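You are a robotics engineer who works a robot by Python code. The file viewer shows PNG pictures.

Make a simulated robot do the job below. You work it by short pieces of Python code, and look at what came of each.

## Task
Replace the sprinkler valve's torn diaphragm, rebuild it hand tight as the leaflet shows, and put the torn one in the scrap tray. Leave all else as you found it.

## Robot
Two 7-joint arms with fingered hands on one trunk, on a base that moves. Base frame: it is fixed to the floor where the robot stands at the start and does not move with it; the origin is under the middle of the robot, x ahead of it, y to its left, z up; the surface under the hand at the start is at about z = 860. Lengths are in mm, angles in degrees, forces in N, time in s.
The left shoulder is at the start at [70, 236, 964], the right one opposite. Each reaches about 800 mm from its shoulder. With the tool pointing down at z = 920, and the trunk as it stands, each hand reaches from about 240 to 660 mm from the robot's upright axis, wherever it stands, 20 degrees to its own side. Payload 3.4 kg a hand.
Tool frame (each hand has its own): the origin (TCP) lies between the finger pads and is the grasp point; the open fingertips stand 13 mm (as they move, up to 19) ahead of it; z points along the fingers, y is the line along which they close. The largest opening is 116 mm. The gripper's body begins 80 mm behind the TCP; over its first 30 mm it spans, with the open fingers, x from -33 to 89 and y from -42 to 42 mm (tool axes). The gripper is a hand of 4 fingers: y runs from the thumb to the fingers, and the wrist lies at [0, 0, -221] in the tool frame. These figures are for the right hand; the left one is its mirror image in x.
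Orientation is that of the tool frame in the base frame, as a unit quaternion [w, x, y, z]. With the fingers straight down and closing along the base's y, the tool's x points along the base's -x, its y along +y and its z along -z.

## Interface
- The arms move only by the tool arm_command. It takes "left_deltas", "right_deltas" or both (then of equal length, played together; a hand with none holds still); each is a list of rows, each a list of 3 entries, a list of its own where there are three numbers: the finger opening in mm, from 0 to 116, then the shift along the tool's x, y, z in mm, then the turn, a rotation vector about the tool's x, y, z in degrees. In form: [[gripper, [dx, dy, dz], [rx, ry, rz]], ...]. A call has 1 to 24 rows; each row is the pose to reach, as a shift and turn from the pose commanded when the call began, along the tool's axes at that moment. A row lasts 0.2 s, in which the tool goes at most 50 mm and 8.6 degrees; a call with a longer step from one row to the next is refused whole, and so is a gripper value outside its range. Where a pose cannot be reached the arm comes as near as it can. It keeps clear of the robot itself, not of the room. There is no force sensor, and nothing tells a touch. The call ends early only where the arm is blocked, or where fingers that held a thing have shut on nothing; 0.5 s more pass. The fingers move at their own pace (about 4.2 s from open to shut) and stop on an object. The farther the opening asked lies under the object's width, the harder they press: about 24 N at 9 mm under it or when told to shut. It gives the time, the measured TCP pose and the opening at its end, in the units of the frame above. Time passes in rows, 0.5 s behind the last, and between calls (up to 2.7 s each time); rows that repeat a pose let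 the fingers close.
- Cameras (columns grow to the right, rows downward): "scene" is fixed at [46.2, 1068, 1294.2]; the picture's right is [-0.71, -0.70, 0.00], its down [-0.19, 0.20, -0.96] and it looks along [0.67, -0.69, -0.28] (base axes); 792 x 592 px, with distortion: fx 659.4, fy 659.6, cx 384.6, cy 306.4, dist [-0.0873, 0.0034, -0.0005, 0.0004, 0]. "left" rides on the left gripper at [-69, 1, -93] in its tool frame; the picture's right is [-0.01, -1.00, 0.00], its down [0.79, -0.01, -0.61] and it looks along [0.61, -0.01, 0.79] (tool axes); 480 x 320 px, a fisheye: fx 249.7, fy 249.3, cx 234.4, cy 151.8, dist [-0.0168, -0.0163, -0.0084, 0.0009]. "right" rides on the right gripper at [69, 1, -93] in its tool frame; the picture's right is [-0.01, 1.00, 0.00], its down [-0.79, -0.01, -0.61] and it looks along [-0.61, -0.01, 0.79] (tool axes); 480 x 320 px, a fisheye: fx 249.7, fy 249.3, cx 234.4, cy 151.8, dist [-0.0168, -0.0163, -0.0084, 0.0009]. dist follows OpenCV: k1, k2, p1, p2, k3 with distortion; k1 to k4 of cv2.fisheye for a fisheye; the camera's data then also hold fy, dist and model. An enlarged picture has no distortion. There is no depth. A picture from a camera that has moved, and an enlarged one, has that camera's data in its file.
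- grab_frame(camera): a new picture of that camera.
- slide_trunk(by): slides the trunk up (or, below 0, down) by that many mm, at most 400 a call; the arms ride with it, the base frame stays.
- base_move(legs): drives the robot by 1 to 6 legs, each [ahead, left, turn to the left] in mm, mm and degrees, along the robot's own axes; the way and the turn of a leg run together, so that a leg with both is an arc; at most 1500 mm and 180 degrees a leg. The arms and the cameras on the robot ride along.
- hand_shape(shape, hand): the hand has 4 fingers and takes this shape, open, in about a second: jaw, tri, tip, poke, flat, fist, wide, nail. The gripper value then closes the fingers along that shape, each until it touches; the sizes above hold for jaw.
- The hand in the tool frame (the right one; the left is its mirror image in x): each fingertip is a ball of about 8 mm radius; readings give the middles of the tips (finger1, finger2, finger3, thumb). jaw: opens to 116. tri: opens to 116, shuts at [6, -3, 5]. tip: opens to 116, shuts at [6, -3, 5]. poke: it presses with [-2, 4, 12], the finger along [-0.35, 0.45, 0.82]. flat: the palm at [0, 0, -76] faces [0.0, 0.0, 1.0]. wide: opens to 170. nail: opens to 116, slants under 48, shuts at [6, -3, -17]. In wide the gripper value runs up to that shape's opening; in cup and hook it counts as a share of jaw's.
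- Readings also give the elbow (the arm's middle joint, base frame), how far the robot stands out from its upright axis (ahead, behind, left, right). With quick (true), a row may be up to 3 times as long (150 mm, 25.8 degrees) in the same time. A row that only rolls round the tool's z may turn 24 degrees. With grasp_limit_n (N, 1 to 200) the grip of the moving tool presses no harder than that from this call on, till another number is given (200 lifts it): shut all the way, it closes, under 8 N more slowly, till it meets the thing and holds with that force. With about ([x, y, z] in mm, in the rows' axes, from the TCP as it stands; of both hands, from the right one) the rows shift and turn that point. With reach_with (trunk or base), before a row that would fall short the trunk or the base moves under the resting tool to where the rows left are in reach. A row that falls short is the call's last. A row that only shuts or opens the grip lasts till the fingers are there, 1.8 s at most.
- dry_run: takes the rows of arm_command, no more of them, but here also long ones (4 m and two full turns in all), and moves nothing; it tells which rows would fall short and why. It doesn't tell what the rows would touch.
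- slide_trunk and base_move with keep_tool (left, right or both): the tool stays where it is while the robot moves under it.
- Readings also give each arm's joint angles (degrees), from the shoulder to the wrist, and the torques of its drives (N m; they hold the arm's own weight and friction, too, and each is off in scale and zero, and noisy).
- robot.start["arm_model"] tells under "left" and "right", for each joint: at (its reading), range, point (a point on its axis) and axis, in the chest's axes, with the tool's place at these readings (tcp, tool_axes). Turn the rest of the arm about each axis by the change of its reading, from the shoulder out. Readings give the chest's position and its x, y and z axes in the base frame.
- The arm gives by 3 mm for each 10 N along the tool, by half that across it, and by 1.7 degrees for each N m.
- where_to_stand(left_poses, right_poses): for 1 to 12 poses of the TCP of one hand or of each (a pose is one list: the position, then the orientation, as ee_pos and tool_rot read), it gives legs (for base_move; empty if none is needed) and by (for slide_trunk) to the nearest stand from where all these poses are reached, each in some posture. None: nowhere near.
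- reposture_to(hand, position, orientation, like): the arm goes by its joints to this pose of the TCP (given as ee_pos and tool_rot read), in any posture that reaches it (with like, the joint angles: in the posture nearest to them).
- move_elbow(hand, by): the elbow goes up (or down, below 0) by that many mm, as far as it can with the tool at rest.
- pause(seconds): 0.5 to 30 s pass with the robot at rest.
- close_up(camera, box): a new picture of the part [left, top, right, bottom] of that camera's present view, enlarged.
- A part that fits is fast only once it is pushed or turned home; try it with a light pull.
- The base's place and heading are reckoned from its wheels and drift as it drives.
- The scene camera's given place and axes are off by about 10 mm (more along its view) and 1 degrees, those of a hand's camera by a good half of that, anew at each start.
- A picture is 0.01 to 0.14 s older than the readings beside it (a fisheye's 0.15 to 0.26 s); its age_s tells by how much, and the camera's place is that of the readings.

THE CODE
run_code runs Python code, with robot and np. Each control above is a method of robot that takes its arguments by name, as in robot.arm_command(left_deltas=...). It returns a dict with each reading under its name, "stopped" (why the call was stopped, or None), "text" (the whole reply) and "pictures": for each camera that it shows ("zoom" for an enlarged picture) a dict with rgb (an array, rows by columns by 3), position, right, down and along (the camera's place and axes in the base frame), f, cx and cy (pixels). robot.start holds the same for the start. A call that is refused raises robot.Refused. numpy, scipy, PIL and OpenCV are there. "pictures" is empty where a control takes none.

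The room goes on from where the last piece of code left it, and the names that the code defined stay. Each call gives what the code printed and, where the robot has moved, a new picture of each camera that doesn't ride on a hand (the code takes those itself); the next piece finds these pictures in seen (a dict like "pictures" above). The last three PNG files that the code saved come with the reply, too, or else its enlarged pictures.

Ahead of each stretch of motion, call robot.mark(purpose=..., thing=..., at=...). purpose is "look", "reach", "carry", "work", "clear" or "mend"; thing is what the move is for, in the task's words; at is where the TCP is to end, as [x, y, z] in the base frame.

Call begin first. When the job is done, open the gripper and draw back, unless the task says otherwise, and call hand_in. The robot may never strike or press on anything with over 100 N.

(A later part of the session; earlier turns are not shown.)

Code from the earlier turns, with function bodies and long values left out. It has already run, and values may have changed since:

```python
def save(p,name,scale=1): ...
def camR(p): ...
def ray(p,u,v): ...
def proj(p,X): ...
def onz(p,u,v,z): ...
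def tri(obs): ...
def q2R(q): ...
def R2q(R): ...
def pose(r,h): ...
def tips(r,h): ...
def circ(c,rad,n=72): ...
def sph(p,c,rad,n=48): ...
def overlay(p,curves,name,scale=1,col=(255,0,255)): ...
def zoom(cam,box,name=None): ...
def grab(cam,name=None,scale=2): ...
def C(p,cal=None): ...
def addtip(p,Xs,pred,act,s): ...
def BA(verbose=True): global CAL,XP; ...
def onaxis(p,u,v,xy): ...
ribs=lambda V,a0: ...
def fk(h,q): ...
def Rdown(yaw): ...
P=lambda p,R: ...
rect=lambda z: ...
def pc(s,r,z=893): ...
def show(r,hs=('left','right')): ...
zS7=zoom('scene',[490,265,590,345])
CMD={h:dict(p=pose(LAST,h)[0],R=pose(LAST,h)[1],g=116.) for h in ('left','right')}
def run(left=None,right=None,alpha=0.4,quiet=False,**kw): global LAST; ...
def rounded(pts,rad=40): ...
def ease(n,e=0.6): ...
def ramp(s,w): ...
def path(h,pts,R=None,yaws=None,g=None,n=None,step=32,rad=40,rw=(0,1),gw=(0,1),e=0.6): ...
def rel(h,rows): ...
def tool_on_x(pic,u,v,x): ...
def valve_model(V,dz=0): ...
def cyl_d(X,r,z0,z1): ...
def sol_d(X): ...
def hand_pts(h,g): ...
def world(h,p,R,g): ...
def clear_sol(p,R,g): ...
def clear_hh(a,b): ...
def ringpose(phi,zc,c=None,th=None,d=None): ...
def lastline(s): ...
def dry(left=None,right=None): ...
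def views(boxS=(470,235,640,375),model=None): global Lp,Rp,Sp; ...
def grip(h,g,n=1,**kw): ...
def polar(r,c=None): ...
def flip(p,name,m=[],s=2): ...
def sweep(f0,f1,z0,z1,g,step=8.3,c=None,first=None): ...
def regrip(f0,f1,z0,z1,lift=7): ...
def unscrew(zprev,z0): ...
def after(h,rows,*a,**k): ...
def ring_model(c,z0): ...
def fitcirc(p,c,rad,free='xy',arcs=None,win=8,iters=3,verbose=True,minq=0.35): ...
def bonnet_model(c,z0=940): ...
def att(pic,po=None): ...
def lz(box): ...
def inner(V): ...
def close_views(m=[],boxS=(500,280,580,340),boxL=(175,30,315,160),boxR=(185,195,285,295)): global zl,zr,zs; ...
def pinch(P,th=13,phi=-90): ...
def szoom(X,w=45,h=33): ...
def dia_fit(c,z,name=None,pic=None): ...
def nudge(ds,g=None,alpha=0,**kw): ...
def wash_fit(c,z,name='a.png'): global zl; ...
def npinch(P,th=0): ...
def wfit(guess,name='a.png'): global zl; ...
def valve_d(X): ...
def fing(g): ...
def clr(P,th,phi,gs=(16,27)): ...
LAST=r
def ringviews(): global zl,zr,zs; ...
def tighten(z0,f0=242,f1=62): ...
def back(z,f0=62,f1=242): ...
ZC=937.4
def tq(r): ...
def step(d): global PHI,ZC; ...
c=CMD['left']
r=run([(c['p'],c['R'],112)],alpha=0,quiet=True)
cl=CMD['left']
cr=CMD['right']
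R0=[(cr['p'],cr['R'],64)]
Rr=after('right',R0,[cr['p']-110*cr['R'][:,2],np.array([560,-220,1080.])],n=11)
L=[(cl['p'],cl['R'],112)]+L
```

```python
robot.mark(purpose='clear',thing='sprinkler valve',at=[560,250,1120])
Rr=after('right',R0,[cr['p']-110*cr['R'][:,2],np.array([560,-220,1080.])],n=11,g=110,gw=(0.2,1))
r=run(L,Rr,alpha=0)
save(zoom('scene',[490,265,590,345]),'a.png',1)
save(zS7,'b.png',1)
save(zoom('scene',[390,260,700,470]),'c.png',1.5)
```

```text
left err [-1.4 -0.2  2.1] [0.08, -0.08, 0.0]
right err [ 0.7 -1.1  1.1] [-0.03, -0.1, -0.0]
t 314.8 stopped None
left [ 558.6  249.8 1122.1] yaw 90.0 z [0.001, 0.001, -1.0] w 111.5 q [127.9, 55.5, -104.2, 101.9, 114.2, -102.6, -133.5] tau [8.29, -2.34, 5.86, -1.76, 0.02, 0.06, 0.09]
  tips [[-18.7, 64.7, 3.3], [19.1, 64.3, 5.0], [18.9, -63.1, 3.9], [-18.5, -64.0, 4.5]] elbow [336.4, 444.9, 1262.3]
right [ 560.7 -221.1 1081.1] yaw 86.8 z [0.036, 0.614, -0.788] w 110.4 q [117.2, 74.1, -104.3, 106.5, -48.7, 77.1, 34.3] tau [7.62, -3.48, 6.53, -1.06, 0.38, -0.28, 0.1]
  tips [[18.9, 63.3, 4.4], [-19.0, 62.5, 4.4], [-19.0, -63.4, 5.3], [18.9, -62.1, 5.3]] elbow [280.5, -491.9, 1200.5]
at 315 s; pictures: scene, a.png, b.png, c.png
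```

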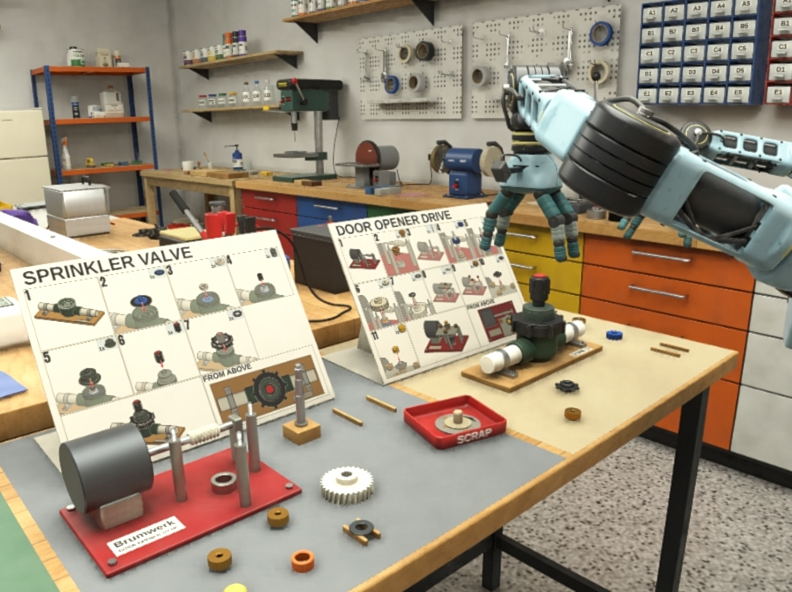

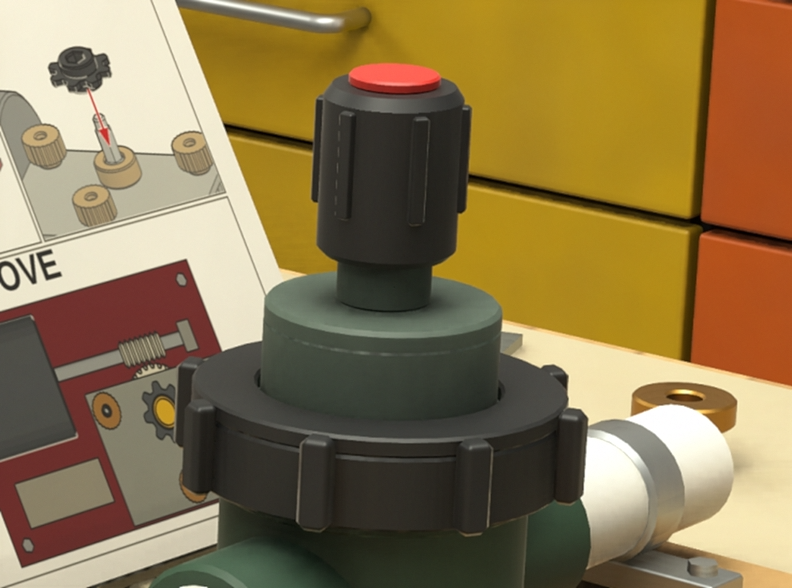

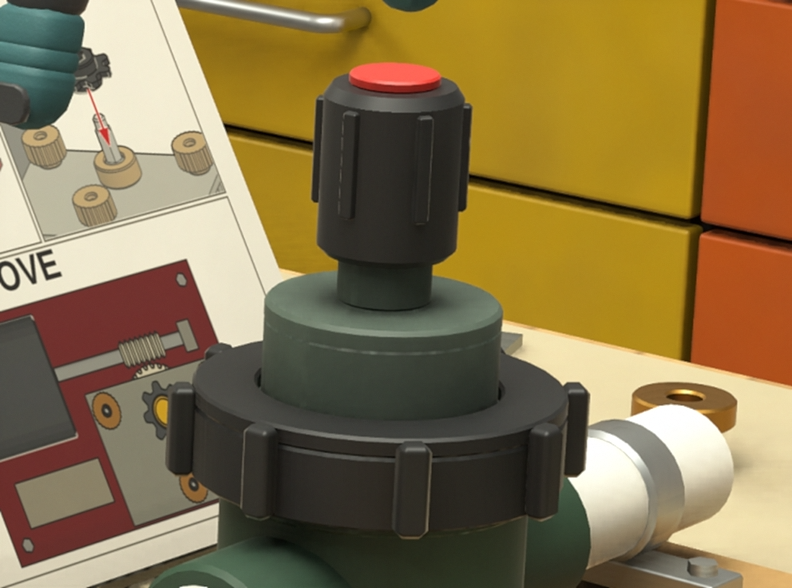

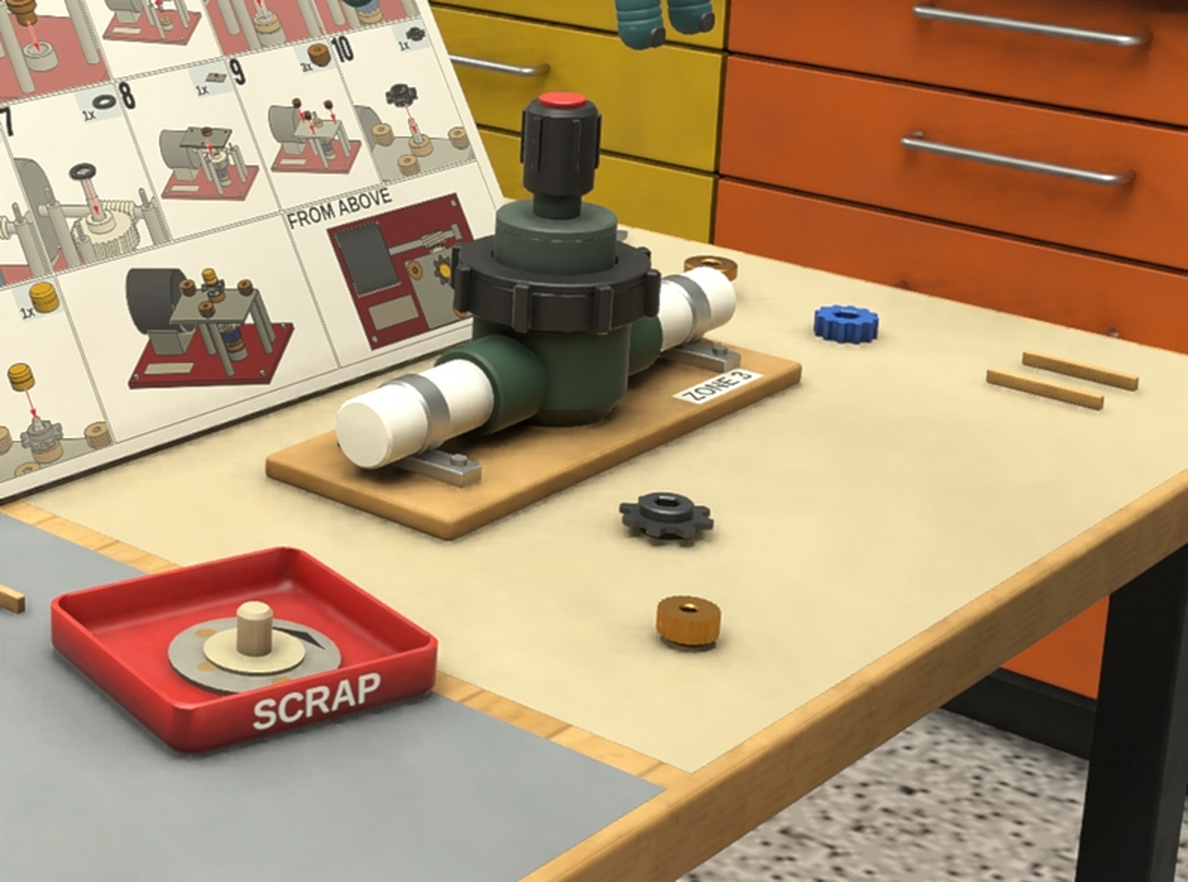

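```python
from PIL import Image
a=robot.start['pictures']['scene']['rgb'];b=seen['scene']['rgb']
Image.fromarray(np.vstack([a[200:],b[200:]]).astype(np.uint8)).resize((1267,1254)).save('a.png')
```

```text
at 315 s; pictures: a.png
```

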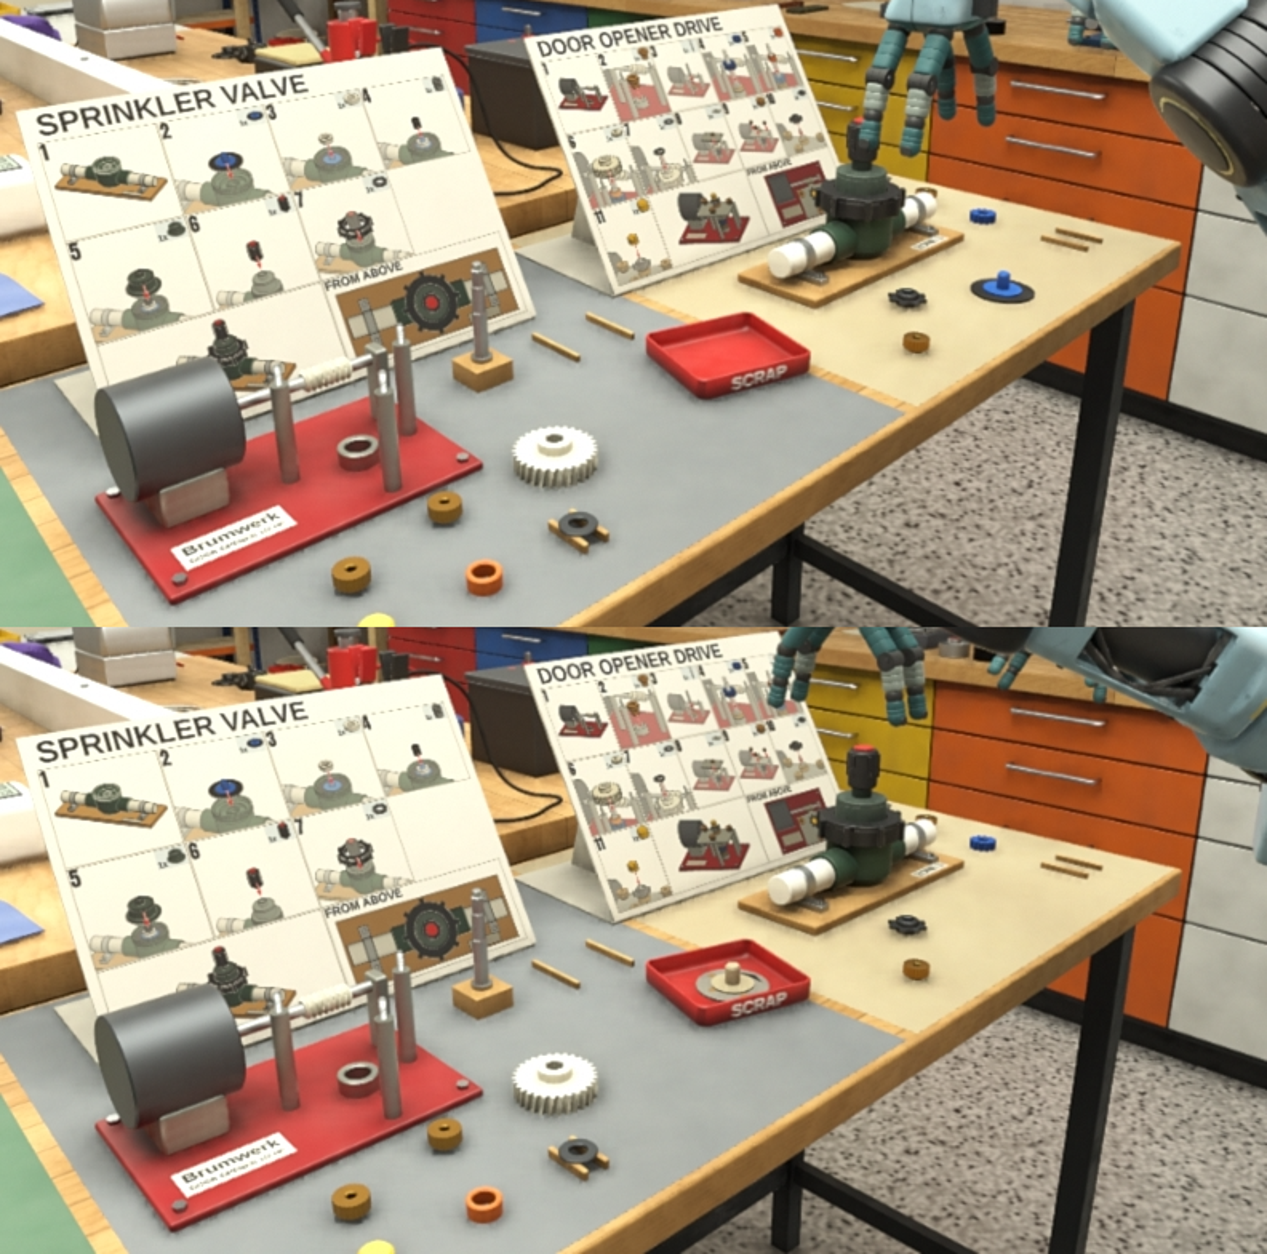

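Request:
hand_in()

```text
Handed in.
```

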